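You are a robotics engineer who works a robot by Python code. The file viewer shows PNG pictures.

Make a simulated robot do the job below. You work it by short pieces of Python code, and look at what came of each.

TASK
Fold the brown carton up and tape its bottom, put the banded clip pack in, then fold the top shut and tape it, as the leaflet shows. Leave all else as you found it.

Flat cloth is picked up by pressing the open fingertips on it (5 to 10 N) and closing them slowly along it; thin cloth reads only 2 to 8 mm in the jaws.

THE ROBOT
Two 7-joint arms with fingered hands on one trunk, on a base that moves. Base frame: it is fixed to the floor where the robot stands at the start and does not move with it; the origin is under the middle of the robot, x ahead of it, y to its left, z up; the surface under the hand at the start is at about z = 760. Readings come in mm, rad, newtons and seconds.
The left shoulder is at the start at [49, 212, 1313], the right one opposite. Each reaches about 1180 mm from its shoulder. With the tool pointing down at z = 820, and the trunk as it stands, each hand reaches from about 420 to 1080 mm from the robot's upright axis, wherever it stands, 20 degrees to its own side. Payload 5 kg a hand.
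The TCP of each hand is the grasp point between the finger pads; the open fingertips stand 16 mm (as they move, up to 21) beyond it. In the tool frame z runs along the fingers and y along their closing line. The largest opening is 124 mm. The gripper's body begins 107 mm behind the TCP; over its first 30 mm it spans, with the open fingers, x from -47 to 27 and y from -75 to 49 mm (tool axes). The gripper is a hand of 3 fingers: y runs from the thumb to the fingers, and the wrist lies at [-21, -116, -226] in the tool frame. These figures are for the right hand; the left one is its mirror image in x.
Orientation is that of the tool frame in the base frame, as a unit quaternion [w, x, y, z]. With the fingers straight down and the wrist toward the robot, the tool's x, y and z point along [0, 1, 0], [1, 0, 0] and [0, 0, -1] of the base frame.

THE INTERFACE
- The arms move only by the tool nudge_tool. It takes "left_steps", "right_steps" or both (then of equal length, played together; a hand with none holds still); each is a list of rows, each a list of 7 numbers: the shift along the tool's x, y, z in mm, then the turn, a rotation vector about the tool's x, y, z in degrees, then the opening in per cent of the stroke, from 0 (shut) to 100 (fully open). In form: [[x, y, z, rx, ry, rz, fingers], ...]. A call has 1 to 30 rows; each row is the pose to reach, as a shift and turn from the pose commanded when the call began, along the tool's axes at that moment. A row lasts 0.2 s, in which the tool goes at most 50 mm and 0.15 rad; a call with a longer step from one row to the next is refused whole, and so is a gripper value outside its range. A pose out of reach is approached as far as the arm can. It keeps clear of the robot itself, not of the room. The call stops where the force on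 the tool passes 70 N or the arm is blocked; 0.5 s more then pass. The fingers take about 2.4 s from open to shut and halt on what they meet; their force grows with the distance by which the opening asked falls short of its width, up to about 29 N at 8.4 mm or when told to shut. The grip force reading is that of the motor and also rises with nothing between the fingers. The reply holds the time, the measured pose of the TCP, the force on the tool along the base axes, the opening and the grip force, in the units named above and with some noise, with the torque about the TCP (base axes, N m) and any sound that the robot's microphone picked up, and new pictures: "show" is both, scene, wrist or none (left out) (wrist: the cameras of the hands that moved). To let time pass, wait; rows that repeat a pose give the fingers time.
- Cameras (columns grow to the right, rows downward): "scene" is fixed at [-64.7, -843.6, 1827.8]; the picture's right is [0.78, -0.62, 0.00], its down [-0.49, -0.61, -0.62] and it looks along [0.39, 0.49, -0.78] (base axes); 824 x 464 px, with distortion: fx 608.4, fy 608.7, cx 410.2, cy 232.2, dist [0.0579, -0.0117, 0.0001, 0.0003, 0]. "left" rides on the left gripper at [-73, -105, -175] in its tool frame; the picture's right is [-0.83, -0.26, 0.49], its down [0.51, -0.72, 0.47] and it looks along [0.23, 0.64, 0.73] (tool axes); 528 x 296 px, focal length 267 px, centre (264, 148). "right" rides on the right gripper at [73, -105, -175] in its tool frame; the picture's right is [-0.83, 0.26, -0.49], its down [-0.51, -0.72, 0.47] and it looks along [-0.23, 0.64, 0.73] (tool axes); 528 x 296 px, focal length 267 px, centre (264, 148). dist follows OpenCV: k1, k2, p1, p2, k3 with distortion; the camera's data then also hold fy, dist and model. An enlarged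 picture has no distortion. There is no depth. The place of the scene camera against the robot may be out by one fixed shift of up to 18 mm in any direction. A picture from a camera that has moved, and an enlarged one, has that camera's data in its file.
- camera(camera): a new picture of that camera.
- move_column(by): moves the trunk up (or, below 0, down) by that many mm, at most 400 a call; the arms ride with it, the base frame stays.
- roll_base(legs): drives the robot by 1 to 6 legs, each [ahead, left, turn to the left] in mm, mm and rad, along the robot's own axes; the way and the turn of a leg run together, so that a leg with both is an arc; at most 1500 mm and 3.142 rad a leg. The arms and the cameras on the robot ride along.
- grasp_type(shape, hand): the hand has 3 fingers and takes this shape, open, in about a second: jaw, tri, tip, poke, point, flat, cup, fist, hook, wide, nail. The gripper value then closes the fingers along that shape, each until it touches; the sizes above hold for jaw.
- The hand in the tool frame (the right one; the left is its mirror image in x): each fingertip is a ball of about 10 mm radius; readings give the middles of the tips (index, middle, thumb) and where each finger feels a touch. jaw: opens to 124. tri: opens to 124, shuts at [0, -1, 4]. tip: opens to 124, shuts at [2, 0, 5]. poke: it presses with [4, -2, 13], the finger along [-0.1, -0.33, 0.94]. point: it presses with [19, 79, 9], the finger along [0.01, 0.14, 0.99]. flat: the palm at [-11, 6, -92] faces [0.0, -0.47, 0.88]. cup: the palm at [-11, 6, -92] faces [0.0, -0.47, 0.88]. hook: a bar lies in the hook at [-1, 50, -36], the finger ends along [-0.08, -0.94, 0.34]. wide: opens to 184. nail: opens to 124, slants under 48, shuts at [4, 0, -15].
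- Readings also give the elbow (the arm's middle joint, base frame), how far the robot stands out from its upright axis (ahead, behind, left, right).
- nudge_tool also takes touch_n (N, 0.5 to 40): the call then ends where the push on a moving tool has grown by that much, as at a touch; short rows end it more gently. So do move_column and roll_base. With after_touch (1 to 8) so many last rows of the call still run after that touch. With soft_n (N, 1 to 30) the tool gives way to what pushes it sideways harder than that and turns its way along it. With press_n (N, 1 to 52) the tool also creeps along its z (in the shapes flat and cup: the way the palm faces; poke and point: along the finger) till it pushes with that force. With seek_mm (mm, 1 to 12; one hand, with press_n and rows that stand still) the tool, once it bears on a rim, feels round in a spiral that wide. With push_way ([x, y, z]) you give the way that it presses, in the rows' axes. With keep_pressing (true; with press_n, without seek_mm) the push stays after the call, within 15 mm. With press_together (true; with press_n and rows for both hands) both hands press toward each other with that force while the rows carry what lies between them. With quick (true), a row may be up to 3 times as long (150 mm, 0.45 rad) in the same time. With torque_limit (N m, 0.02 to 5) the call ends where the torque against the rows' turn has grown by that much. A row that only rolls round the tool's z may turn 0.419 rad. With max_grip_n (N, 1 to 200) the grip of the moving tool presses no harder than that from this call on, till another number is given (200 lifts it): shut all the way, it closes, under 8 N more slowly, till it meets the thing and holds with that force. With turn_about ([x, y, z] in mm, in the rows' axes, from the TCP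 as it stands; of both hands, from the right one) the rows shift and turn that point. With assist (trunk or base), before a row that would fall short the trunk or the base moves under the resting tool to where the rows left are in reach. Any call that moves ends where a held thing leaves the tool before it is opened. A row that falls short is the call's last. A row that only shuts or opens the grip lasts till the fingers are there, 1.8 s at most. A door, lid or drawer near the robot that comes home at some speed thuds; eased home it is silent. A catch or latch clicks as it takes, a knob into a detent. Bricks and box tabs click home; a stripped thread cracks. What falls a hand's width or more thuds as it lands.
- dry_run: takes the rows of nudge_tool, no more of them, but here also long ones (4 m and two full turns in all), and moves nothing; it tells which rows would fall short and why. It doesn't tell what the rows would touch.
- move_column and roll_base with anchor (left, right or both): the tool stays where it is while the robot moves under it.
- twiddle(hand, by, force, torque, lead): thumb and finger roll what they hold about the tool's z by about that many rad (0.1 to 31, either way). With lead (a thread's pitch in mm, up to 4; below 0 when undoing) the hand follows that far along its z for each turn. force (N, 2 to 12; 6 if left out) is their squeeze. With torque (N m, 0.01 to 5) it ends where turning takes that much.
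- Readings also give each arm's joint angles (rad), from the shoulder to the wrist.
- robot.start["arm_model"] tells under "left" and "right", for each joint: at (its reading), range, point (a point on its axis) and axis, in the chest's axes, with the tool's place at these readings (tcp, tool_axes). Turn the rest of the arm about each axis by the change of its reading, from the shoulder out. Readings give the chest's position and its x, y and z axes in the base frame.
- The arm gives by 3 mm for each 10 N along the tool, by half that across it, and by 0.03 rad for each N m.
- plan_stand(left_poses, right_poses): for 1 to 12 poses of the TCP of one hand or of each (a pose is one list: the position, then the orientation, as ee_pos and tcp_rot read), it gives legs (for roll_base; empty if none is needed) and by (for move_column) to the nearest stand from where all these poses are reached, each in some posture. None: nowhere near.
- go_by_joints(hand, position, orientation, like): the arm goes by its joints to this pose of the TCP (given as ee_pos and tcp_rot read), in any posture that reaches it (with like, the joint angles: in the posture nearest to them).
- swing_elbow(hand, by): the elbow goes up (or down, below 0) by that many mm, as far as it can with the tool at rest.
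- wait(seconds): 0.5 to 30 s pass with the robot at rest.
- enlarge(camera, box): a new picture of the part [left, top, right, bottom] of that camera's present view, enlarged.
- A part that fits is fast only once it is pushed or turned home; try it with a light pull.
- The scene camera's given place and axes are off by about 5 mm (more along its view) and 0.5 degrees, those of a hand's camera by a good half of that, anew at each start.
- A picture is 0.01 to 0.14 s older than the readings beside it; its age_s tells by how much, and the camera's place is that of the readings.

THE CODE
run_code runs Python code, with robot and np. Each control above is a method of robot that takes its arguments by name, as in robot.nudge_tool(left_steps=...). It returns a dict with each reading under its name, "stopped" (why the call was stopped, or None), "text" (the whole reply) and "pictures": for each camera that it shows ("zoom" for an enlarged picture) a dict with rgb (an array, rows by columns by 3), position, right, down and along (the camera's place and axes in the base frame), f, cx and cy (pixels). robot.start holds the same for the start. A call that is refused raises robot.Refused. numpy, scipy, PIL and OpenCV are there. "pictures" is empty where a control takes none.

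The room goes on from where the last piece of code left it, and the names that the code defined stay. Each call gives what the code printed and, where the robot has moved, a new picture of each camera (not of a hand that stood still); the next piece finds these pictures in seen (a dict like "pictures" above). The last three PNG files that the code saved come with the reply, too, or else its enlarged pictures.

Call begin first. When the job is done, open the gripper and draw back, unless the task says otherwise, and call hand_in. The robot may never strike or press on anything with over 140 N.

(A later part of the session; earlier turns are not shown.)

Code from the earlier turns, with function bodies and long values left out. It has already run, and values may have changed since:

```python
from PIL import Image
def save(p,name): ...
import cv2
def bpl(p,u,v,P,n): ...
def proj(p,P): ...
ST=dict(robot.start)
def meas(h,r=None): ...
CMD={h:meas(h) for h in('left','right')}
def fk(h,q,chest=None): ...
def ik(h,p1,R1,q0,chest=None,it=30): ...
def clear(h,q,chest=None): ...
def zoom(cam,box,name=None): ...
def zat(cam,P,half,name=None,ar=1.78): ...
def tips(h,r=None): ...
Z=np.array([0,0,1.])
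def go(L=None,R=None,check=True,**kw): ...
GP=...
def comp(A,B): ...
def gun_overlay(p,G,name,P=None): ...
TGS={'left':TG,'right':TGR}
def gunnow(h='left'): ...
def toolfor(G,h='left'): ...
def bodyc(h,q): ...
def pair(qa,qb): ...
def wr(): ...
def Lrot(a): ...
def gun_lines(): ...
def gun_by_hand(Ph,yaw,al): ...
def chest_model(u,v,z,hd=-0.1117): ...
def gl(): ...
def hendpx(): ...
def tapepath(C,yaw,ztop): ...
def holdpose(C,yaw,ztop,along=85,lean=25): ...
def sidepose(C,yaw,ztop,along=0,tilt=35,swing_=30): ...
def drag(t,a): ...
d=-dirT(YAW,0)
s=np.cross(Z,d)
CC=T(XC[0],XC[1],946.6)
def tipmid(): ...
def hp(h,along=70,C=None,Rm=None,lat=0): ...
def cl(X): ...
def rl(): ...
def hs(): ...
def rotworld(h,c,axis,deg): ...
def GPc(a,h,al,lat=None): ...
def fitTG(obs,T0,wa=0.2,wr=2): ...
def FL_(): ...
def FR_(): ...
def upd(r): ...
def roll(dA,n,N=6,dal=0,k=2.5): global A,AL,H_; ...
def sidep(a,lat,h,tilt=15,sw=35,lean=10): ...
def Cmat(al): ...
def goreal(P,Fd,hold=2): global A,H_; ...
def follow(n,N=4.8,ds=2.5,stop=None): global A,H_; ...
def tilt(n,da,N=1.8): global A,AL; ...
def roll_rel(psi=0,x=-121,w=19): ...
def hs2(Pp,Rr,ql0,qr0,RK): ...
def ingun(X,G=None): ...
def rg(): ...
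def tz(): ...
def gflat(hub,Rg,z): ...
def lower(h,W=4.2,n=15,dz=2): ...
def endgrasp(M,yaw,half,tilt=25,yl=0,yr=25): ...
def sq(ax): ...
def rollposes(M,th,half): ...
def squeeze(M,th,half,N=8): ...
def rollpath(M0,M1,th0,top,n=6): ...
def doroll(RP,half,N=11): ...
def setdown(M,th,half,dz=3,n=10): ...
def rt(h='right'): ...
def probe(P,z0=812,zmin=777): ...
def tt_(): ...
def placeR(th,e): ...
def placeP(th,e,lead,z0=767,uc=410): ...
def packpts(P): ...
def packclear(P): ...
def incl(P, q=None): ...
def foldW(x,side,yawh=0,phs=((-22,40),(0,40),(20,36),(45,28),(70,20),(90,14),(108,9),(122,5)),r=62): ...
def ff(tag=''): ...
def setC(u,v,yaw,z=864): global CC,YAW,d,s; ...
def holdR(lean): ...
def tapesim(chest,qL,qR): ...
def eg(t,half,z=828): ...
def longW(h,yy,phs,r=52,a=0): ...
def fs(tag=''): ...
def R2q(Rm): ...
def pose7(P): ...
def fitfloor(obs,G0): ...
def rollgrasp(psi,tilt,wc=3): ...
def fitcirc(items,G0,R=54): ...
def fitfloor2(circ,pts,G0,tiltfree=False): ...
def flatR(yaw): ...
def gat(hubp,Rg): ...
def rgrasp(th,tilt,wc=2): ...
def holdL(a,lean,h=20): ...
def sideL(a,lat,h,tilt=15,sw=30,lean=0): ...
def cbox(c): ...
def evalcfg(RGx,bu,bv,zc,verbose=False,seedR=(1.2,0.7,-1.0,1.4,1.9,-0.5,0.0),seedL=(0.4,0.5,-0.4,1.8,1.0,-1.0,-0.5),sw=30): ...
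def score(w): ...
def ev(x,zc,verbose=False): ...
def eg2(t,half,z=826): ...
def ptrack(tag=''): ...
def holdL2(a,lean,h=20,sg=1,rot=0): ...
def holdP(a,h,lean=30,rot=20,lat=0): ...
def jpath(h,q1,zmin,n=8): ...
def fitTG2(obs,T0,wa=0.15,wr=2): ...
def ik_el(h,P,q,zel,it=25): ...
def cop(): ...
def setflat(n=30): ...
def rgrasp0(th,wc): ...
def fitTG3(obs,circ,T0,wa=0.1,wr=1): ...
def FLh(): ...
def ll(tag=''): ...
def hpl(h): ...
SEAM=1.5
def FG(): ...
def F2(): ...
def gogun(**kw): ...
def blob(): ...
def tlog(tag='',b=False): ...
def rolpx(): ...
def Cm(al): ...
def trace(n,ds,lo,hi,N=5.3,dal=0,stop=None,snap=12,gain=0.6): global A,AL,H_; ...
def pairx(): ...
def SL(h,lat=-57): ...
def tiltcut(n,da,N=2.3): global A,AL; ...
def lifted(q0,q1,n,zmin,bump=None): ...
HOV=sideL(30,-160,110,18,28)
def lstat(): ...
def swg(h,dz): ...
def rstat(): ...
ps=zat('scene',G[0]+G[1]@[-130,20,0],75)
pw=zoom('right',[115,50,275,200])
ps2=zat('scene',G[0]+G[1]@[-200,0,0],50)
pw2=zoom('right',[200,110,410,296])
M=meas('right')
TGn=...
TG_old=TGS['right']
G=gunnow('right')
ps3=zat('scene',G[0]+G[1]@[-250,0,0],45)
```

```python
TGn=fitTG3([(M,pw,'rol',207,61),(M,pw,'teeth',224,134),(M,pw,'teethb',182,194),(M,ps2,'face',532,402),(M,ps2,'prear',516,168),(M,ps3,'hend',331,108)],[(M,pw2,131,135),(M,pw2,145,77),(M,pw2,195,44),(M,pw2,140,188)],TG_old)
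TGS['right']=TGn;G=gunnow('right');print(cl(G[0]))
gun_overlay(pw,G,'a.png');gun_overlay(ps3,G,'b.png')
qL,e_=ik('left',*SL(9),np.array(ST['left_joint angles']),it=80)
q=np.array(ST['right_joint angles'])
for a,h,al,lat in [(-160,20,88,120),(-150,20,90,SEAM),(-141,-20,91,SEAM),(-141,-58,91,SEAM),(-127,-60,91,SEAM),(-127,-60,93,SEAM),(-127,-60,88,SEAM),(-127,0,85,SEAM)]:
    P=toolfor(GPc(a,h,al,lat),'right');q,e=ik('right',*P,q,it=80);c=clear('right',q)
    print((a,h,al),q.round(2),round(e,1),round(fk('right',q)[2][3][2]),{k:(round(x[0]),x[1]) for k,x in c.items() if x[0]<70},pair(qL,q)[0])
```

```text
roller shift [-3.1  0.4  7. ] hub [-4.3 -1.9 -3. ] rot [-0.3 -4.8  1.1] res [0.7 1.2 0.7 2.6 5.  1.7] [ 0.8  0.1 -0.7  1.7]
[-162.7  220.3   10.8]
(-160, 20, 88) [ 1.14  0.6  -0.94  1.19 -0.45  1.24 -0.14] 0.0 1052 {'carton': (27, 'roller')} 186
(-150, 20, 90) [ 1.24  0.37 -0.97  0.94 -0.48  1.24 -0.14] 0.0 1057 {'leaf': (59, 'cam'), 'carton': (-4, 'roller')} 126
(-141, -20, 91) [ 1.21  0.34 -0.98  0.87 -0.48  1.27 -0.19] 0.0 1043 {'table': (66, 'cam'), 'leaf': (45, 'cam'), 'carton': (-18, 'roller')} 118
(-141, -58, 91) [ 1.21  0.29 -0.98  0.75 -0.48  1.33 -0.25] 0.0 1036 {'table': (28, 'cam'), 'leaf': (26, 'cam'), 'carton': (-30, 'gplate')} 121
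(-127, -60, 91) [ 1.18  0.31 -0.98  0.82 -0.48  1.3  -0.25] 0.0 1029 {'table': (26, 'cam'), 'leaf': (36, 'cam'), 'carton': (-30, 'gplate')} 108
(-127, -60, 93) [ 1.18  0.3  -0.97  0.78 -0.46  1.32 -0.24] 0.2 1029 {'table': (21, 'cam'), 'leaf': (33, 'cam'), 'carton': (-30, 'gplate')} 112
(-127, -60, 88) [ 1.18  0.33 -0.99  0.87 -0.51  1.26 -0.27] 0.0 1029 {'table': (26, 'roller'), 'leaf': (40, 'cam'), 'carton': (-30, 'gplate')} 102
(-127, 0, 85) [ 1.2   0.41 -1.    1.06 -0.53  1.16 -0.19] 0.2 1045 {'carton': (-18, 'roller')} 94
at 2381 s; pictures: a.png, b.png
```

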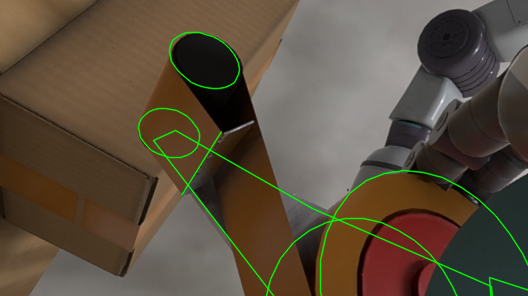

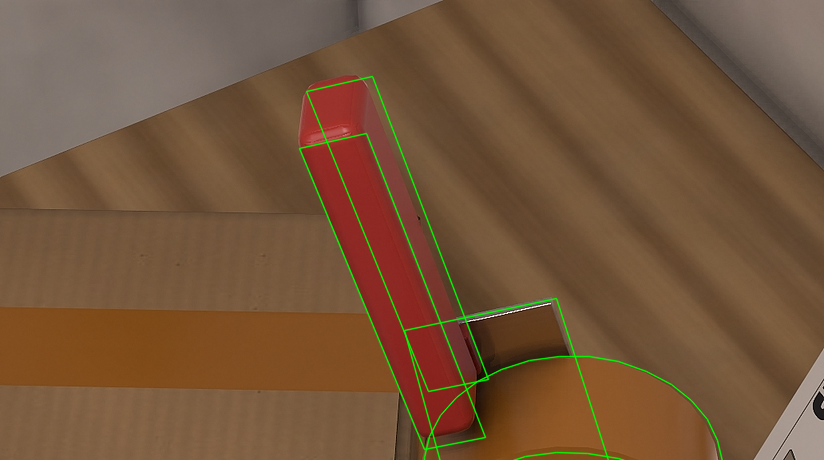

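```python
r=go(L=SL(45),R=toolfor(GPc(-160,25,88,100),'right'),v=15,w=0.06,quiet=True);lstat();rstat();print(pairx())
r=go(L=SL(20),R=toolfor(GPc(-148,22,90),'right'),v=15,w=0.06,hold=2,quiet=True);lstat();rstat();print(pairx(),FLh())
```

```text
[ 1.    0.69 -0.54  1.41  1.74 -1.52 -1.29] [  15.  393. 1041.] {'wallL': 125, 'carton': 23} [-0.5  0.4  0.1]
[ 1.16  0.57 -0.94  1.18 -0.47  1.22 -0.12] [  72. -552. 1050.] [ 510.  -142.6  999.4] {'leaf': (100, 'cam'), 'carton': (14, 'roller')} [ 0.  -0.2 -3.8] 108.2 28.6 [[7.1, 50.3, 6.3], [-13.9, 53.0, 6.3], [0.6, -51.4, -16.7]]
(159, 'fj', 'roll')
[ 0.98  0.67 -0.54  1.38  1.73 -1.51 -1.33] [   9.  391. 1030.] {'wallL': 130, 'table': 108, 'carton': -2} [ 0. -0.  0.]
[ 1.24  0.38 -0.98  0.97 -0.48  1.22 -0.14] [ 125. -468. 1059.] [556.9 -55.6 994.6] {'leaf': (62, 'cam'), 'carton': (0, 'roller')} [ 0.2  0.3 -4.1] 108.2 28.9 [[7.7, 51.1, 6.5], [-14.5, 52.6, 5.8], [0.2, -50.7, -17.5]]
(109, 'fj', 'fj') [-0.058 -0.009  0.05 ]
at 2386 s; pictures: scene, right, left
```

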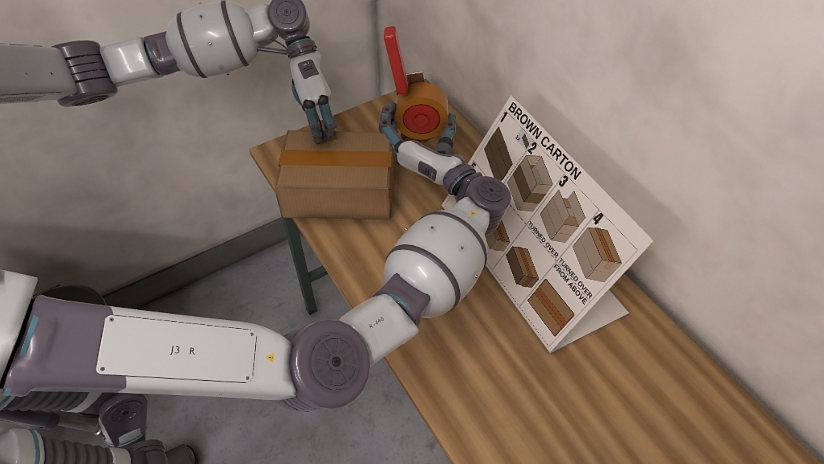

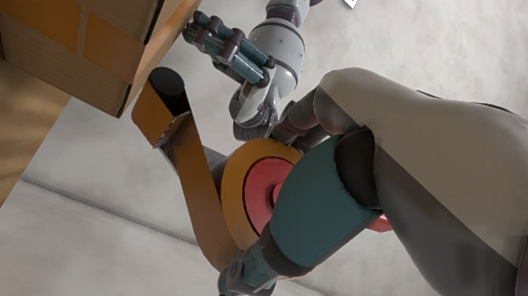

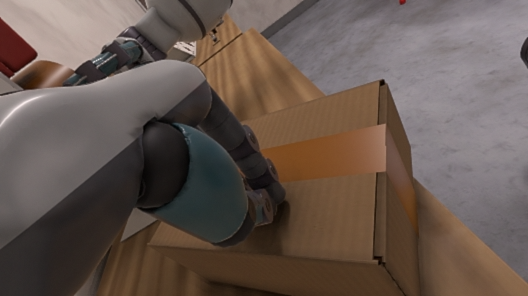

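```python
pw=zoom('right',[0,0,214,120]);save(pw,'a.png')
im=np.asarray(pw['rgb']).astype('uint8').copy()
for h in (0,-20,-40,-60,-80,-104):
    l=np.array([CC+d*-120.5+s*x+Z*h for x in(-84,84)]);cv2.polylines(im,[proj(pw,l).round().astype(np.int32)],False,(0,255,0),1,cv2.LINE_AA)
for x in(-84,SEAM-24,SEAM+24):
    l=np.array([CC+d*-120.5+s*x+Z*h for h in(0,-104)]);cv2.polylines(im,[proj(pw,l).round().astype(np.int32)],False,(0,255,255),1,cv2.LINE_AA)
Image.fromarray(im).save('b.png')
```

```text
at 2386 s; pictures: a.png, b.png
```

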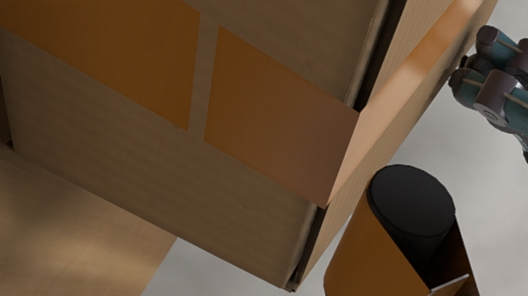

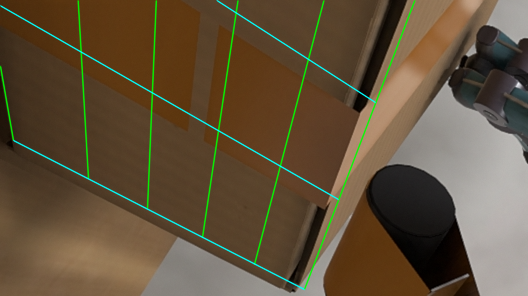

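```python
A,H_,AL=-142,22,90
r=go(L=SL(13),R=toolfor(GPc(-142,-20,90),'right'),v=10,hold=2,quiet=True);print(FLh().round(1),FG().round(1))
hl=13
while FLh()[2]<10 and hl>7:
    hl-=1.5;go(L=SL(hl),v=3,hold=2,quiet=True);print(hl,FLh().round(1))
A,H_,AL=-141,-62,90
r=gogun(v=8,touch_n=4);tlog();rstat()
pw=zoom('right',[0,0,300,168]);gun_overlay(pw,gunnow('right'),'a.png')
```

```text
[1.4 0.2 8.4] [-0.3 -0.1 -0.1]
11.5 [0.8 0.2 9.8]
10.0 [ 0.9  0.7 12.1]
 rol [-141.1   -1.4  -61.1] al 89.5 FG [-0.  0. -0.] FL [ 1.5  0.5 11.5] T [ 0.04 -0.05  0.02] 28.9  
[ 1.2   0.29 -0.98  0.76 -0.49  1.32 -0.27] [ 120. -427. 1032.] [551.9 -51.4 910.7] {'table': (25, 'roller'), 'leaf': (25, 'cam'), 'carton': (-30, 'gplate')} [-0.  -0.  -4.2] 108.0 28.9 [[7.1, 51.0, 5.9], [-14.2, 53.4, 6.2], [0.9, -51.3, -17.6]]
at 2392 s; pictures: scene, right, left, a.png
```

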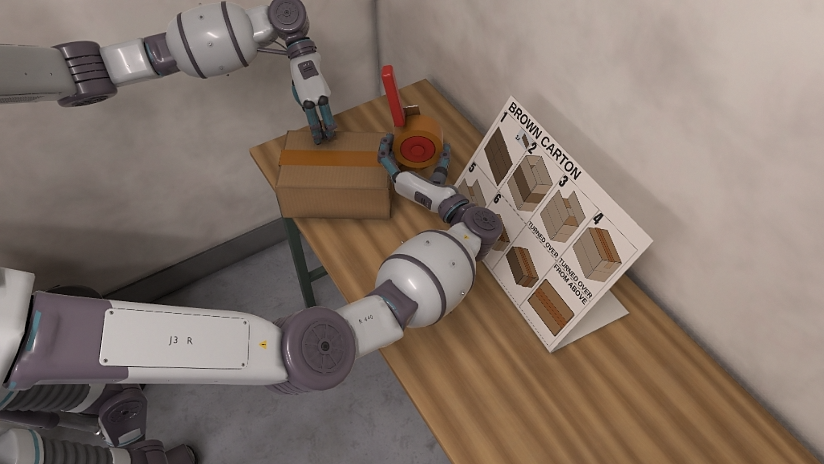

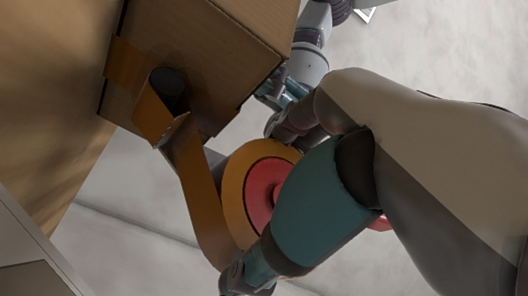

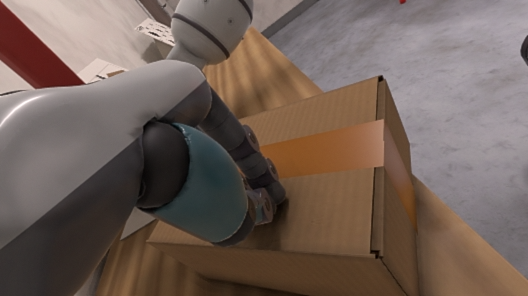

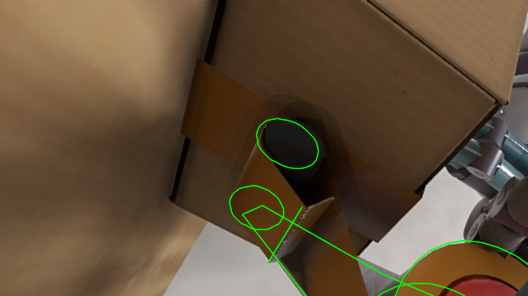

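```python
for aw in(-120.5,-123):
    print(aw,[cl(bpl(pw,u,v,CC+d*aw,d)).tolist() for u,v in[(198,61),(260,97),(181,132),(326,153),(418,195),(379,243),(171,200),(505,103)]])
G=gunnow('right');print(cl(G[0]+G[1]@[0,0,25]),cl(G[0]+G[1]@[0,0,-25]))
zoom('right',[90,20,260,150],'a.png')
```

```text
-120.5 [[-120.5, 15.4, -106.4], [-120.5, 16.6, -80.6], [-120.5, -31.3, -106.7], [-120.5, 8.3, -46.8], [-120.5, 16.7, -1.3], [-120.5, -31.7, 1.4], [-120.5, -91.1, -104.1], [-120.5, 83.7, -1.2]]
-123 [[-123.0, 17.9, -105.5], [-123.0, 19.1, -80.1], [-123.0, -28.0, -105.8], [-123.0, 10.9, -46.8], [-123.0, 19.2, -2.0], [-123.0, -28.5, 0.6], [-123.0, -86.9, -103.3], [-123.0, 85.2, -2.0]]
[-141.1   23.6  -61.2] [-141.2  -26.4  -60.9]
at 2392 s; pictures: a.png
```

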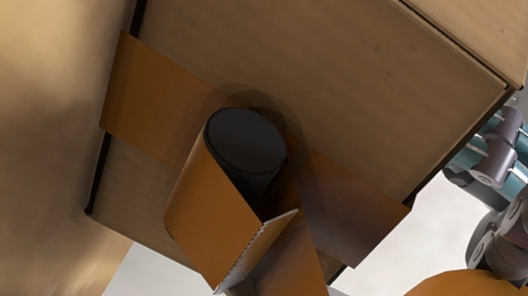

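```python
A=-136;gogun();tlog(A)
for i in range(10):
    f=F2()
    if f[0]<-4.8: break
    A+=2 if f[0]>-3 else 1.2
    gogun();tlog(A)
```

```text
-136 rol [-136.3    0.5  -60.7] al 89.5 FG [-0.  -0.1 -0. ] FL [ 1.7  0.1 11.5] T [-0.01 -0.04  0.03] 28.7  
-134 rol [-135.1   -0.1  -60.6] al 89.5 FG [-0.3 -0.3 -0.1] FL [ 1.7  0.1 11. ] T [ 0.05 -0.05  0.08] 29.0  
-132 rol [-134.2   -0.2  -61.2] al 89.3 FG [-1.4  0.  -0.2] FL [ 1.7  0.2 11.2] T [-0.04 -0.03  0.21] 29.1  
-130 rol [-132.2   -0.3  -61.3] al 89.1 FG [-3.  -0.2 -0.2] FL [ 1.7  0.1 11.7] T [ 0.02 -0.02  0.37] 29.4  
-128.8 rol [-132.6    0.4  -61.4] al 89.0 FG [-3.7  0.5  0.1] FL [ 2.2  0.6 11.7] T [-0.01 -0.06  0.46] 28.6  
-127.60000000000001 rol [-132.3    1.   -61.5] al 88.6 FG [-5.6  0.7  0.4] FL [ 2.7  0.2 11.6] T [-0.08 -0.07  0.57] 28.7 rip
at 2397 s; pictures: scene, right
```

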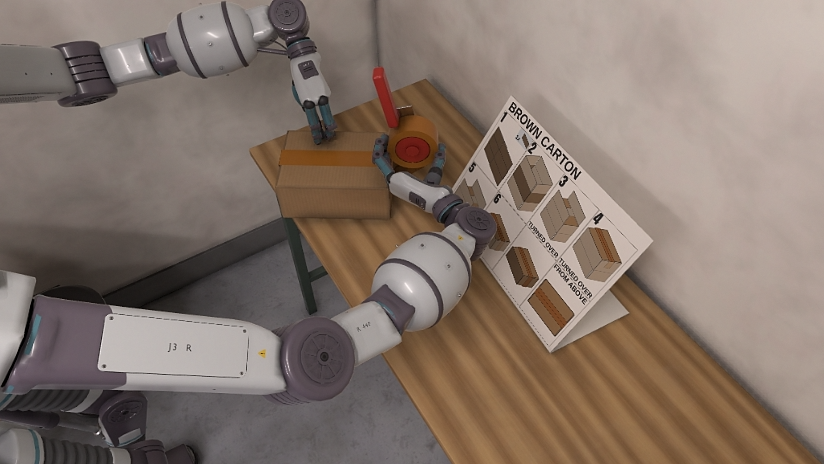

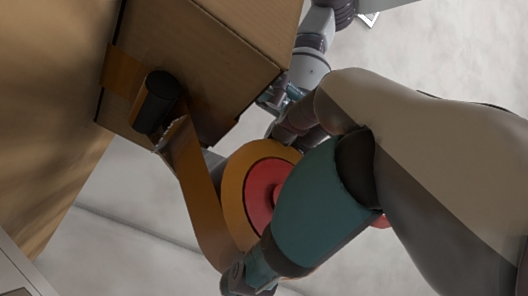

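```python
trace.ph=-90
ok=trace(12,4.5,-90,-90,N=5.5,stop=lambda:H_>-14,gain=0.5)
q=np.array(ST['right_joint angles']);qLh=np.array([1.19,0.67,-0.51,1.12,1.8,-1.7,-1.42]);qLs=np.array(ST['left_joint angles'])
for a,h,al in [(-120,6,90),(-100,6,88),(-70,6,76),(-40,6,64),(0,6,50),(40,6,38),(80,6,28),(105,6,22),(125,0,20),(128,-30,20),(128,-68,20),(131,-68,40),(131,-68,60)]:
    P=toolfor(GPc(a,h,al),'right');q,e=ik('right',*P,q,it=80);c=clear('right',q)
    print((a,h,al),q.round(2),round(e,1),round(fk('right',q)[2][3][2]),round(bodyc('right',q)),{k:(round(x[0]),x[1]) for k,x in c.items() if x[0]<70},pair(qLs,q),pair(qLh,q)[0])
```

```text
(np.float64(-127.7), np.float64(-57.5), 90, -90) rol [-132.3   -0.6  -56.9] al 88.6 FG [-4.7 -0.2 -0. ] FL [ 2.7  0.5 11.2] T [-0.03 -0.03  0.56] 29.2  
(np.float64(-127.2), np.float64(-53.0), 90, -90) rol [-130.8    0.   -53.2] al 88.5 FG [-5.5  0.3 -0.1] FL [ 2.3  0.2 11.2] T [-0.02 -0.08  0.6 ] 29.3  
(np.float64(-127.2), np.float64(-48.5), 90, -90) rol [-131.1   -0.9  -50.6] al 88.4 FG [-5.9 -0.2 -0.4] FL [ 2.4  0.2 11.8] T [-0.02 -0.03  0.7 ] 28.9 snap, rip 
(np.float64(-127.4), np.float64(-44.0), 90, -90) rol [-131.3    0.4  -44.2] al 88.6 FG [-4.8  0.  -0.1] FL [ 2.   0.2 11.1] T [-0.02 -0.    0.52] 28.7  
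(np.float64(-127.0), np.float64(-39.5), 90, -90) rol [-130.8   -0.2  -40.1] al 88.5 FG [-5.2 -0.2 -0.3] FL [ 2.4 -0.2 11. ] T [ 0.   -0.04  0.62] 28.8 rip 
(np.float64(-126.8), np.float64(-35.0), 90, -90) rol [-131.2   -1.2  -35.4] al 88.5 FG [-4.8  0.2 -0.2] FL [ 2.5 -0.2 11.4] T [-0.02 -0.03  0.59] 29.3  
(np.float64(-126.4), np.float64(-30.5), 90, -90) rol [-131.1   -0.9  -30.9] al 88.5 FG [-5.4  0.1 -0.6] FL [ 2.9  0.2 11.4] T [-0.01 -0.03  0.65] 29.2  
(np.float64(-126.4), np.float64(-26.0), 90, -90) rol [-131.9   -1.6  -25. ] al 88.5 FG [-5.8 -0.  -0.2] FL [ 2.4 -0.3 11.8] T [-0.03 -0.08  0.65] 29.2  
(np.float64(-126.5), np.float64(-21.5), 90, -90) rol [-130.6   -0.4  -20.9] al 88.5 FG [-5.1 -0.5  0. ] FL [ 2.6  0.3 11.2] T [-0.03 -0.06  0.58] 29.3  
(np.float64(-126.3), np.float64(-17.0), 90, -90) rol [-131.1    0.1  -16. ] al 88.5 FG [-5.7  0.1 -0.3] FL [ 3.1 -0.1 11.7] T [ 0.03 -0.05  0.71] 28.9 rip 
(np.float64(-126.4), np.float64(-12.5), 90, -90) rol [-130.5    0.6  -12.4] al 88.5 FG [-5.6 -0.  -0.4] FL [ 3.   0.1 11.2] T [ 0.03 -0.04  0.65] 29.0  
(-120, 6, 90) [ 1.19  0.39 -0.97  1.04 -0.49  1.17 -0.14] 0.0 1039 233 {'carton': (-18, 'roller')} (96, 'knuckle', 'tip') 156
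(-100, 6, 88) [ 1.17  0.42 -0.98  1.13 -0.52  1.11 -0.14] 0.0 1034 233 {'carton': (-18, 'roller')} (74, 'knuckle', 'tip') 138
(-70, 6, 76) [ 1.16  0.49 -1.04  1.35 -0.65  0.95 -0.18] 0.3 1037 243 {'carton': (-18, 'roller')} (26, 'knuckle', 'roll') 101
(-40, 6, 64) [ 1.18  0.54 -1.13  1.54 -0.81  0.78 -0.17] 0.0 1047 256 {'carton': (-18, 'roller')} (-21, 'knuckle', 'roll') 75
(0, 6, 50) [ 1.25  0.58 -1.3   1.74 -1.07  0.56 -0.08] 0.0 1073 274 {'carton': (-18, 'roller')} (-40, 'knuckle', 'roll') 80
(40, 6, 38) [ 1.43  0.58 -1.58  1.88 -1.46  0.33  0.24] 0.1 1127 276 {'carton': (-18, 'roller')} (4, 'knuckle', 'roll') 95
(80, 6, 28) [ 1.43  0.52 -1.64  1.98 -2.17  0.38  0.81] 0.0 1119 246 {'carton': (-18, 'roller')} (25, 'tip', 'roller') 78
(105, 6, 22) [ 1.33  0.48 -1.58  2.03 -2.4   0.53  0.88] 0.0 1081 218 {'carton': (-18, 'roller')} (45, 'tip', 'roller') 74
(125, 0, 20) [ 1.28  0.45 -1.56  2.05 -2.49  0.59  0.91] 0.0 1060 203 {'carton': (-18, 'roller')} (45, 'elbow', 'handle') 76
(128, -30, 20) [ 1.24  0.45 -1.58  2.01 -2.53  0.56  0.89] 0.0 1045 196 {'table': (56, 'roller'), 'carton': (-22, 'gplate')} (61, 'elbow', 'handle') 99
(128, -68, 20) [ 1.2   0.44 -1.6   1.95 -2.56  0.5   0.87] 0.0 1030 190 {'table': (18, 'roller'), 'carton': (-30, 'gplate')} (86, 'fore', 'gplate') 132
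(131, -68, 40) [ 1.43  0.48 -1.79  1.89 -2.06  0.13  0.83] 0.0 1111 242 {'table': (18, 'roller'), 'carton': (-30, 'gplate')} (48, 'fore', 'handle') 79
(131, -68, 60) [ 1.8   0.34 -2.27  1.78 -1.98 -0.51  1.27] 0.0 1249 302 {'table': (18, 'roller'), 'carton': (-30, 'gplate')} (50, 'knuckle', 'tip') 102
at 2407 s; pictures: scene, right
```

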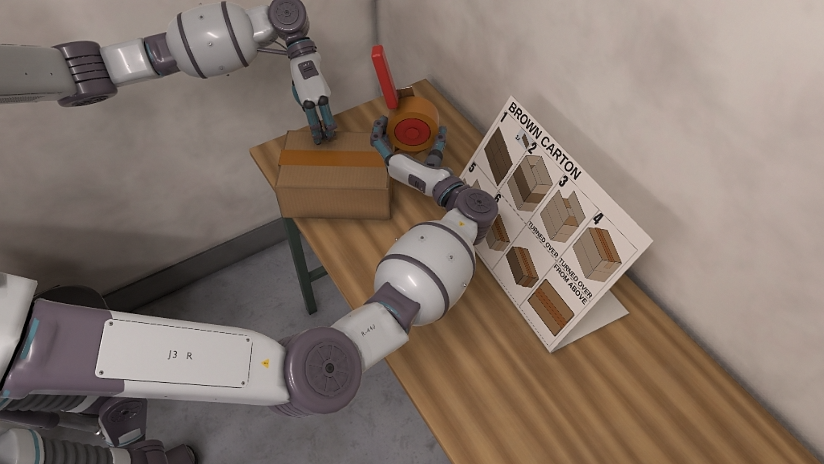

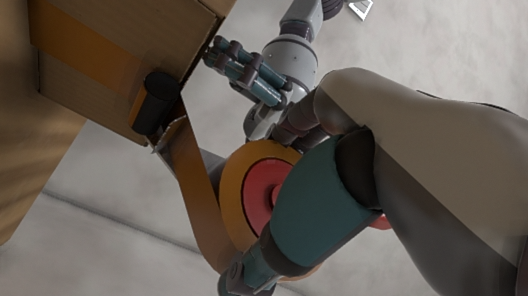

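```python
pw=zoom('right',[20,10,190,150]);save(pw,'a.png')
im=np.asarray(pw['rgb']).astype(float);im=np.clip((im-15)*2.2,0,255).astype('uint8');Image.fromarray(im).resize((1056,592),Image.LANCZOS).save('b.png')
p2=zoom('right',[50,25,150,105]);im=np.asarray(p2['rgb']).astype(float);im=np.clip((im-15)*2.4,0,255).astype('uint8')
for h in (-30,-40,-50,-60,-70):
    l=np.array([CC+d*-123+s*x+Z*h for x in(40,50)]);cv2.polylines(im,[proj(p2,l).round().astype(np.int32)],False,(0,255,0),1,cv2.LINE_AA)
Image.fromarray(im).resize((1056,592),Image.LANCZOS).save('c.png')
```

```text
at 2407 s; pictures: a.png, b.png, c.png
```

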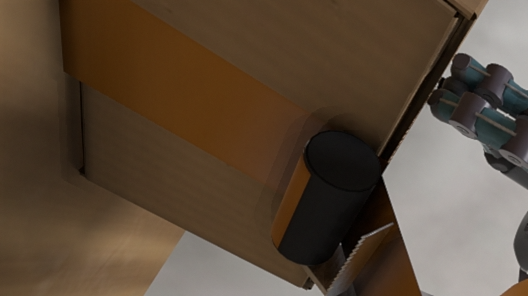

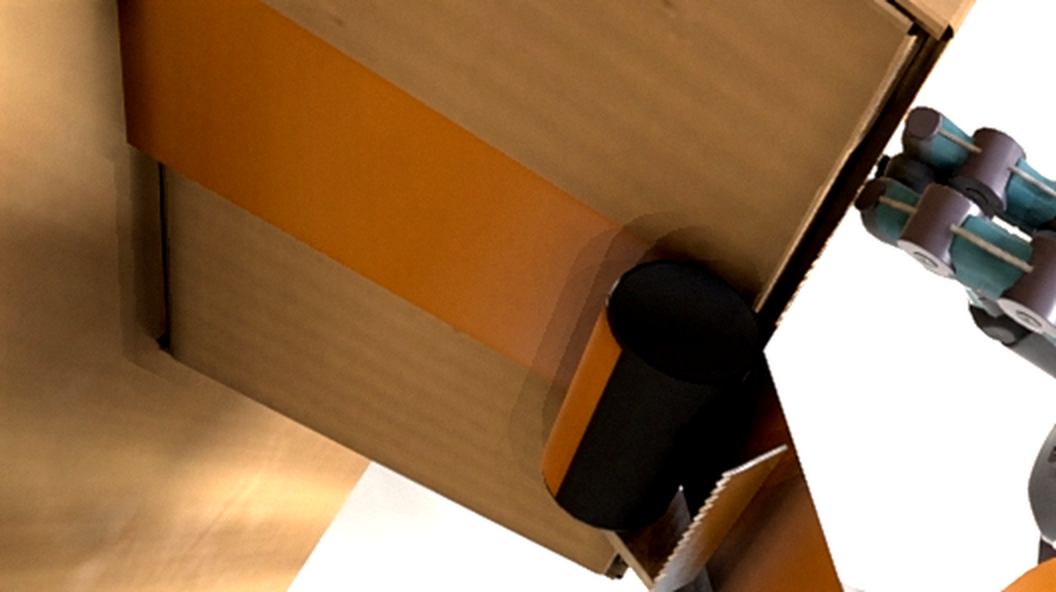

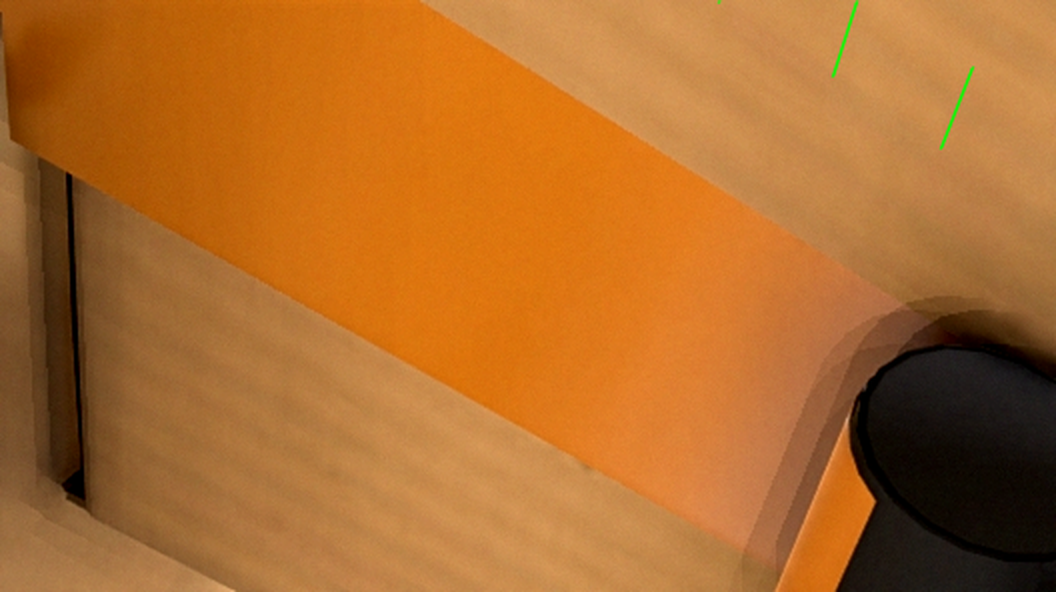

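```python
ok=trace(4,3.5,-90,-80,N=5.3,stop=lambda:H_>-6,gain=0.5)
ok=ok and trace(14,2.8,-90,0,N=5.3,stop=lambda:A>-114,gain=0.5)
```

```text
(np.float64(-126.5), np.float64(-9.0), 90, -90) rol [-130.5   -0.    -8.2] al 88.5 FG [-4.9 -0.1 -0.2] FL [ 2.9  0.5 11.5] T [ 0.04 -0.05  0.63] 29.2  
(np.float64(-126.3), np.float64(-5.5), 90, -90) rol [-132.     0.3   -4.8] al 88.5 FG [-5.4 -0.4  0.2] FL [ 2.5  0.4 11.1] T [ 0.04 -0.03  0.62] 28.4  
(np.float64(-126.3), np.float64(-2.7), 90, -90) rol [-129.4   -1.4   -2.1] al 88.6 FG [-5.4  0.3  1.7] FL [ 2.6 -0.1 11. ] T [ 0.01 -0.02  0.57] 28.7  
(np.float64(-125.7), np.float64(0.0), 90, -72) rol [-128.4   -1.3    2.3] al 89.0 FG [-4.1 -0.1  4.6] FL [ 1.8 -0.4 10.6] T [-0.02 -0.04  0.25] 29.0 rip 
(np.float64(-123.8), np.float64(2.1), 90, -42) rol [-124.6   -1.3    4.3] al 89.4 FG [-3.4 -0.2  3.4] FL [ 1.9 -0.3 11.2] T [-0.04  0.01  0.21] 29.2  
(np.float64(-121.7), np.float64(4.0), 90, -45) rol [-122.1   -0.7    6.2] al 89.3 FG [-2.9 -0.5  2.3] FL [ 2.5 -0.2 10.5] T [-0.   -0.04  0.29] 29.3  
(np.float64(-119.4), np.float64(5.8), 90, -52) rol [-120.4   -1.6    7.6] al 89.3 FG [-2.5  0.1  4. ] FL [ 1.9 -0.2 10.2] T [-0.   -0.04  0.19] 28.8  
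(np.float64(-117.0), np.float64(7.1), 90, -32) rol [-116.8   -1.5   10. ] al 89.7 FG [ 0.1 -0.6  1.9] FL [ 1.4  0.1 10.4] T [-0.02 -0.04 -0.1 ] 29.4  
(np.float64(-114.2), np.float64(6.5), 90, 0) rol [-112.6   -0.9   10. ] al 90.1 FG [-0.2 -0.2  3.2] FL [ 1.6 -0.2 10.1] T [ 0.02 -0.   -0.1 ] 28.8  
(np.float64(-111.4), np.float64(6.1), 90, 0) rol [-109.9   -1.     9.8] al 90.1 FG [ 0.  -0.6  4.4] FL [ 1.2 -0.2  9.8] T [ 0.01 -0.03 -0.07] 28.6
at 2414 s; pictures: scene, right
```

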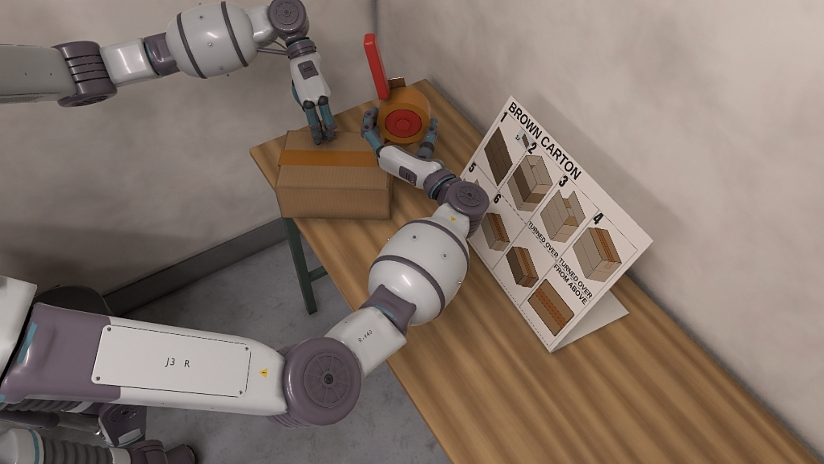

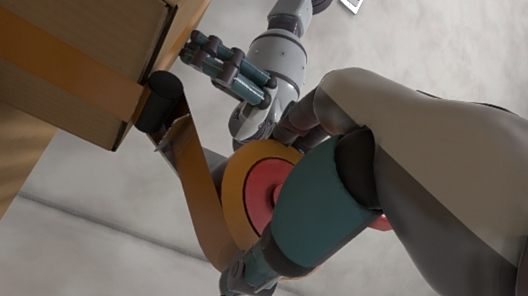

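```python
trace.ph=0
ok=trace(2,2,0,0,N=6,gain=0.6)
go(L=[SL(40),HOV],v=25,w=0.08,quiet=True);lstat()
ok=trace(9,9,0,0,N=6,dal=-3,gain=0.5);rstat();print(pairx())
```

```text
(np.float64(-109.4), np.float64(5.8), 90, 0) rol [-107.6   -1.     9.8] al 90.1 FG [-0.6 -0.2  4.9] FL [ 1.5 -0.5 10.5] T [ 0.02 -0.04 -0.1 ] 29.2  
(np.float64(-107.4), np.float64(5.6), 90, 0) rol [-105.7   -0.8    8.1] al 90.1 FG [-1.  -0.1  6.6] FL [ 1.1 -0.5  9.8] T [ 0.01 -0.02 -0.13] 28.8  
[ 1.2   0.67 -0.52  1.11  1.8  -1.7  -1.42] [  67.  387. 1088.] {'wallL': 123, 'carton': 89} [-0.2 -0.8  0. ]
(np.float64(-98.4), np.float64(5.8), 87, 0) rol [-96.5  -1.5   7.8] al 87.3 FG [-0.6 -0.1  6.6] FL [ 0.1 -0.   0. ] T [ 0.01 -0.   -0.13] 28.9 rip 
(np.float64(-89.4), np.float64(5.9), 84, 0) rol [-89.3  -1.6   8.2] al 84.1 FG [-0.2  0.1  6.5] FL [-0.   0.1 -0.3] T [ 0.01  0.01 -0.11] 28.5  
(np.float64(-80.4), np.float64(6.0), 81, 0) rol [-79.7  -1.1   8.5] al 81.0 FG [-0.1 -0.6  6. ] FL [-0.1  0.3  0.7] T [ 0.    0.02 -0.04] 28.2  
(np.float64(-71.4), np.float64(6.0), 78, 0) rol [-70.7  -0.1   8.6] al 77.8 FG [-0.3 -0.   5.2] FL [0.4 0.1 0.3] T [-0.05 -0.01 -0.02] 28.8 rip 
(np.float64(-62.4), np.float64(5.8), 75, 0) rol [-61.3  -1.6   7.5] al 75.0 FG [-0.8  0.   7.8] FL [-0.2 -0.1  0.1] T [-0.03 -0.04  0.07] 28.7  
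(np.float64(-53.4), np.float64(6.2), 72, 0) rol [-53.   -0.8   7.5] al 71.9 FG [-0.8  0.2  7.3] FL [-0.1  0.1  0.1] T [-0.   -0.07  0.11] 29.2 rip 
(np.float64(-44.4), np.float64(6.5), 69, 0) rol [-43.2  -1.8   7.6] al 68.6 FG [-0.4  0.2  4.5] FL [-0.   0.2 -0.2] T [ 0.02 -0.03  0.12] 29.0  
(np.float64(-35.4), np.float64(6.2), 66, 0) rol [-34.7  -0.7   7.1] al 65.6 FG [-0.4  0.2  6.1] FL [ 0.4  0.3 -0.3] T [ 0.01 -0.03  0.19] 28.5 rip 
(np.float64(-26.4), np.float64(6.2), 63, 0) rol [-27.1  -0.7   7.7] al 62.4 FG [ 0.  -0.1  4.4] FL [0.  0.1 0.2] T [-0.01 -0.03  0.15] 29.1  
[ 1.19  0.55 -1.16  1.58 -0.82  0.74 -0.18] [  84. -538. 1051.] [411.1  40.2 987.1] {'table': (94, 'roller'), 'carton': (-16, 'roller')} [0.  0.1 0.2] 107.4 29.1 [[7.8, 50.2, 6.5], [-13.8, 52.4, 5.7], [1.0, -51.4, -15.4]]
(53, 'fj', 'roll')
at 2429 s; pictures: scene, right, left
```

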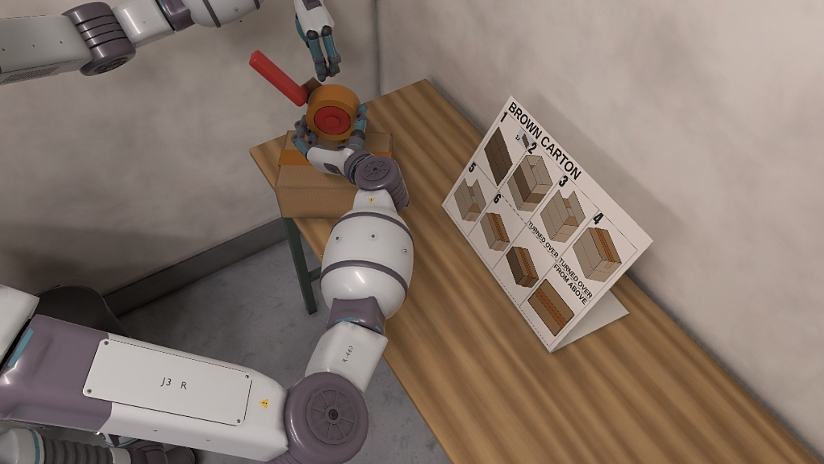

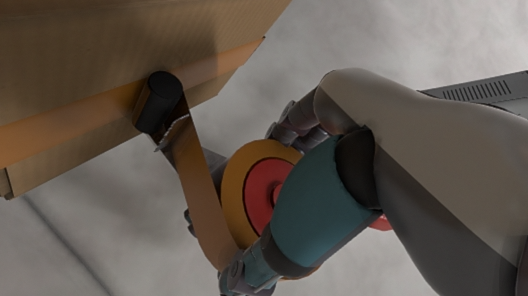

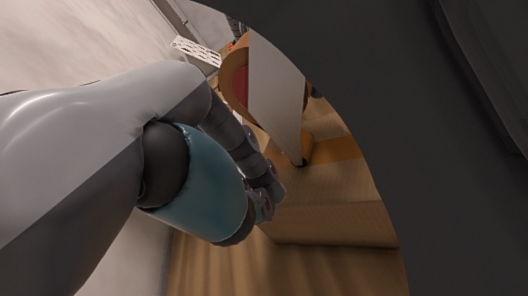

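```python
ok=trace(7,9,0,0,N=6.2,dal=-2.6,gain=0.45);rstat();print(pairx())
if ok: ok=trace(7,9,0,0,N=6.2,dal=-2.6,gain=0.45);rstat();print(pairx())
```

```text
(np.float64(-17.4), np.float64(5.8), 60, 0) rol [-17.1  -0.6   7.2] al 59.9 FG [-0.2 -0.   5.5] FL [-0.1  0.3  0.2] T [0.03 0.   0.18] 28.8 rip 
(np.float64(-8.4), np.float64(5.6), 58, 0) rol [-8.4  0.7  7.9] al 57.3 FG [-0.9  0.1  5.7] FL [ 0.1 -0.1  0.1] T [-0.04 -0.07  0.31] 29.1  
(np.float64(0.6), np.float64(5.5), 55, 0) rol [0.5 0.1 6.3] al 54.7 FG [-0.3 -0.   4.3] FL [-0.1 -0.1  0.4] T [0.01 0.   0.23] 29.5 rip 
(np.float64(9.6), np.float64(4.9), 53, 0) rol [ 9.6 -0.9  7.4] al 52.1 FG [-0.6  0.   5.9] FL [ 0.3 -0.4 -0.3] T [-0.04 -0.01  0.3 ] 29.0  
(np.float64(18.6), np.float64(4.9), 50, 0) rol [18.5 -0.6  6.4] al 49.4 FG [-0.5  0.   5.8] FL [-0. -0. -0.] T [-0.02 -0.04  0.36] 29.8  
(np.float64(27.6), np.float64(4.7), 47, 0) rol [27.  -2.1  5.9] al 47.0 FG [-0.4 -0.2  4.2] FL [-0.  -0.1  0.4] T [-0.02  0.01  0.33] 28.8 rip 
(np.float64(36.6), np.float64(4.1), 45, 0) rol [36.9 -1.5  5.2] al 44.0 FG [-0.5 -0.1  6.3] FL [-0.4 -0.3  0.3] T [-0.06 -0.02  0.44] 29.0  
[ 1.34  0.58 -1.46  1.84 -1.26  0.41  0.07] [ 108. -548. 1098.] [328.2  95.8 975.1] {'table': (91, 'roller'), 'carton': (-18, 'roller')} [ 0.4 -0.2  2.1] 106.9 29.0 [[6.8, 50.2, 5.7], [-14.9, 52.5, 5.7], [-1.1, -50.5, -15.7]]
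(72, 'fj', 'roll')
(np.float64(45.6), np.float64(4.1), 42, 0) rol [45.2 -1.   4.8] al 41.3 FG [-0.6 -0.   5.6] FL [-0.4 -0.3 -0. ] T [-0.04 -0.04  0.48] 29.4 rip 
(np.float64(54.6), np.float64(3.9), 40, 0) rol [53.7 -1.3  6.5] al 38.6 FG [ 0.2 -0.1  6.1] FL [0.1 0.2 0.4] T [-0.06  0.03  0.44] 28.9  
(np.float64(63.6), np.float64(3.9), 37, 0) rol [62.9 -1.4  5.7] al 36.0 FG [-0.7 -0.2  5.7] FL [-0.  -0.4 -0.1] T [-0.01 -0.04  0.46] 29.2 rip 
(np.float64(72.6), np.float64(3.7), 34, 0) rol [71.1 -2.5  6. ] al 33.5 FG [-0.5 -0.2  5.3] FL [ 0.2 -0.7  0.3] T [-0.06 -0.04  0.5 ] 29.2  
(np.float64(81.6), np.float64(3.4), 32, 0) rol [81.4 -1.9  3.2] al 31.1 FG [0.1 0.4 4.6] FL [-0.2 -0.2 -0.3] T [-0.02 -0.07  0.44] 29.1 rip 
(np.float64(90.6), np.float64(2.7), 29, 0) rol [90.4 -2.4  5. ] al 28.6 FG [-0.8 -0.2  4.8] FL [-0.1 -0.1 -0.3] T [-0.06 -0.01  0.46] 29.7  
(np.float64(99.6), np.float64(2.1), 27, 0) rol [98.8 -1.6  3.4] al 25.6 FG [-0.7  0.1  6.1] FL [ 0.  -0.3  0.1] T [-0.03 -0.08  0.62] 28.7 rip 
[ 1.32  0.5  -1.54  2.   -2.27  0.49  0.79] [ 117. -512. 1079.] [250.5 146.7 953.1] {'table': (89, 'roller'), 'carton': (-18, 'roller')} [ 0.5 -0.6  2. ] 107.3 28.7 [[6.6, 49.9, 5.7], [-14.9, 52.8, 6.3], [-1.0, -52.4, -5.7]]
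(71, 'elbow', 'handle')
at 2447 s; pictures: scene, right
```

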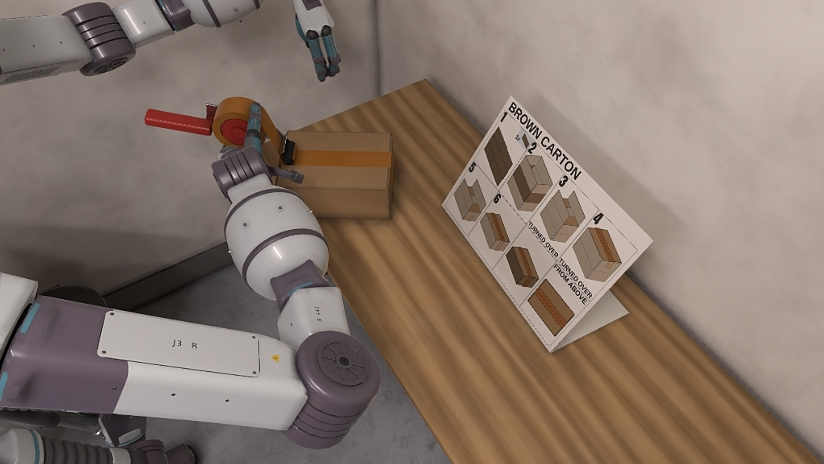

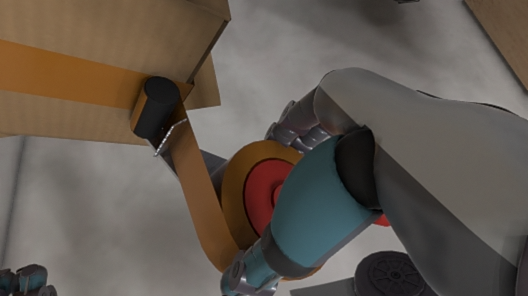

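```python
G=gunnow('right');M=meas('right')
pw=zoom('right',[115,50,275,200]);save(pw,'a.png')
ps=zat('scene',G[0]+G[1]@[-150,10,0],50);save(ps,'b.png')
pw2=zoom('right',[200,110,410,296]);save(pw2,'c.png')
for k in['rol','rolb','teeth','teethb']: print(k,proj(pw,G[0]+G[1]@np.array(GP[k],float)).round())
for k in['face','prear','prb','prt','hend','rol']: print(k,proj(ps,G[0]+G[1]@np.array(GP[k],float)).round())
```

```text
rol [[204.  65.]]
rolb [[168. 136.]]
teeth [[219. 137.]]
teethb [[179. 200.]]
face [[489. 247.]]
prear [[330. 106.]]
prb [[343. 195.]]
prt [[345. 106.]]
hend [[ 65. 159.]]
rol [[709. 388.]]
at 2447 s; pictures: a.png, b.png, c.png
```

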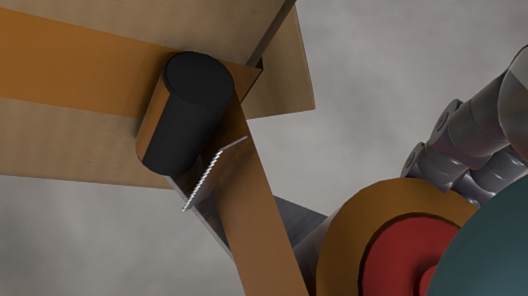

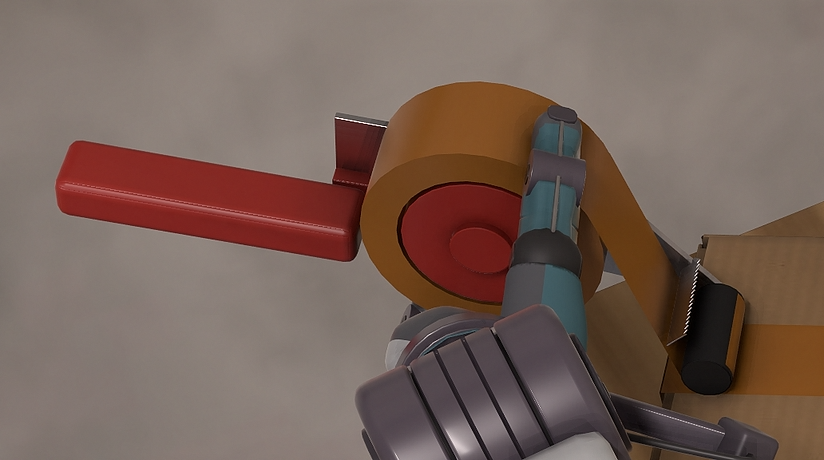

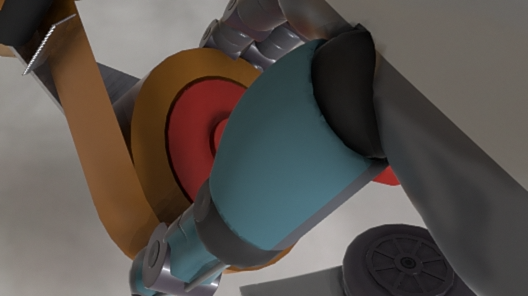

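```python
TG_b=TGS['right']
TGn=fitTG3([(M,pw,'rol',199,79),(M,pw,'teeth',220,151),(M,pw,'teethb',183,211),(M,ps,'face',481,243),(M,ps,'prear',335,114),(M,ps,'hend',66,177),(M,ps,'rol',707,377)],[(M,pw2,132,135),(M,pw2,146,80),(M,pw2,195,48),(M,pw2,141,188)],TG_b)
Gc=comp(CMD['right'][:2],TGn);print('cmd roller',cl(Gc[0]),'al',np.degrees(np.arctan2(-Gc[1][2,0],-Gc[1][:,0]@d)).round(1),'axis in d,s,z',np.array([Gc[1][:,2]@d,Gc[1][:,2]@s,Gc[1][2,2]]).round(3))
Gm=comp(M,TGn);print('meas roller',cl(Gm[0]),'axis',np.array([Gm[1][:,2]@d,Gm[1][:,2]@s,Gm[1][2,2]]).round(3))
gun_overlay(pw,Gm,'a.png');gun_overlay(ps,Gm,'b.png')
print([ingun(t,Gm) for t in tips('right')])
```

```text
roller shift [-0.2  3.1 -2.7] hub [-2.9 -4.4 -6.1] rot [-2.3 -0.9  3.8] res [0.5 0.8 2.2 1.2 4.7 1.  2.1] [ 0.7  0.4 -0.5  1.1]
cmd roller [98.4 -1.2  5. ] al 22.8 axis in d,s,z [-0.002  0.999  0.043]
meas roller [97.7 -4.3  6.3] axis [-0.001  0.999  0.04 ]
[array([-106.1,   -9.4,    6.9]), array([-131.2,   -8.9,    8.2]), array([-94.7, 106.3,  11.8])]
at 2447 s; pictures: a.png, b.png
```

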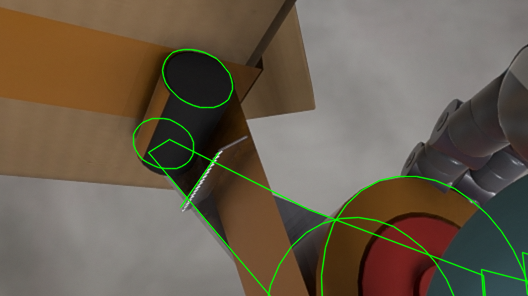

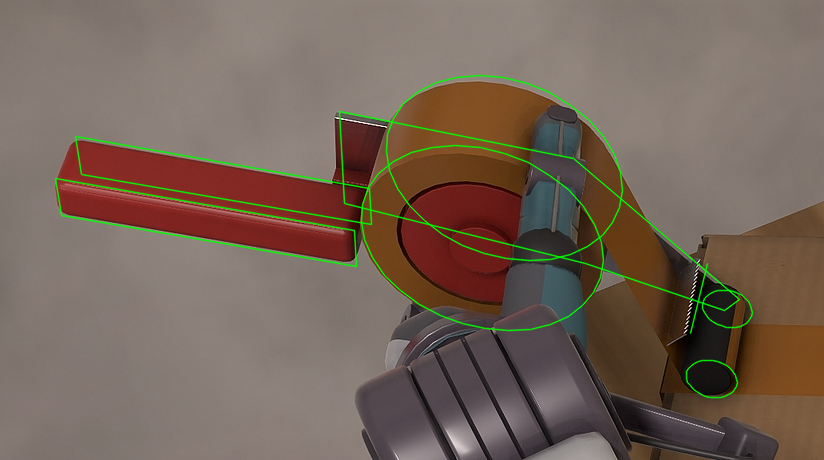

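```python
TGS['right']=TGn;A,H_,AL=98.4,5.0,23
ok=trace(2,4,0,0,N=5.8,gain=0.45)
go(L=[SL(45)],v=25,w=0.08,quiet=True);print(pairx());go(L=SL(14),v=10,hold=1,quiet=True);print(pairx(),FLh().round(1))
hl=14
while FLh()[2]<10 and hl>5:
    hl-=2;go(L=SL(hl),v=3,hold=2,quiet=True);print(hl,FLh().round(1))
tlog()
```

```text
(np.float64(102.4), np.float64(5.1), 23, 0) rol [101.3  -1.5   7.8] al 21.7 FG [-0.7 -0.2  5.9] FL [ 0.1  0.2 -0.1] T [-0.01  0.01  0.6 ] 28.8  
(np.float64(106.4), np.float64(5.2), 23, 0) rol [105.7  -2.1   7.7] al 21.8 FG [-0.7 -0.3  6.1] FL [0.5 0.  0.1] T [-0.01 -0.    0.59] 28.8  
(49, 'tip', 'roller')
(44, 'tip', 'roller') [1.3 0.5 5.5]
12 [ 0.6 -0.7  9.5]
10 [ 0.9 -1.3 11.3]
 rol [106.2  -0.2   6.5] al 21.9 FG [-0.7 -0.1  5.5] FL [ 0.9 -1.3 11.3] T [-0.02  0.04  0.56] 29.3
at 2453 s; pictures: scene, right, left
```

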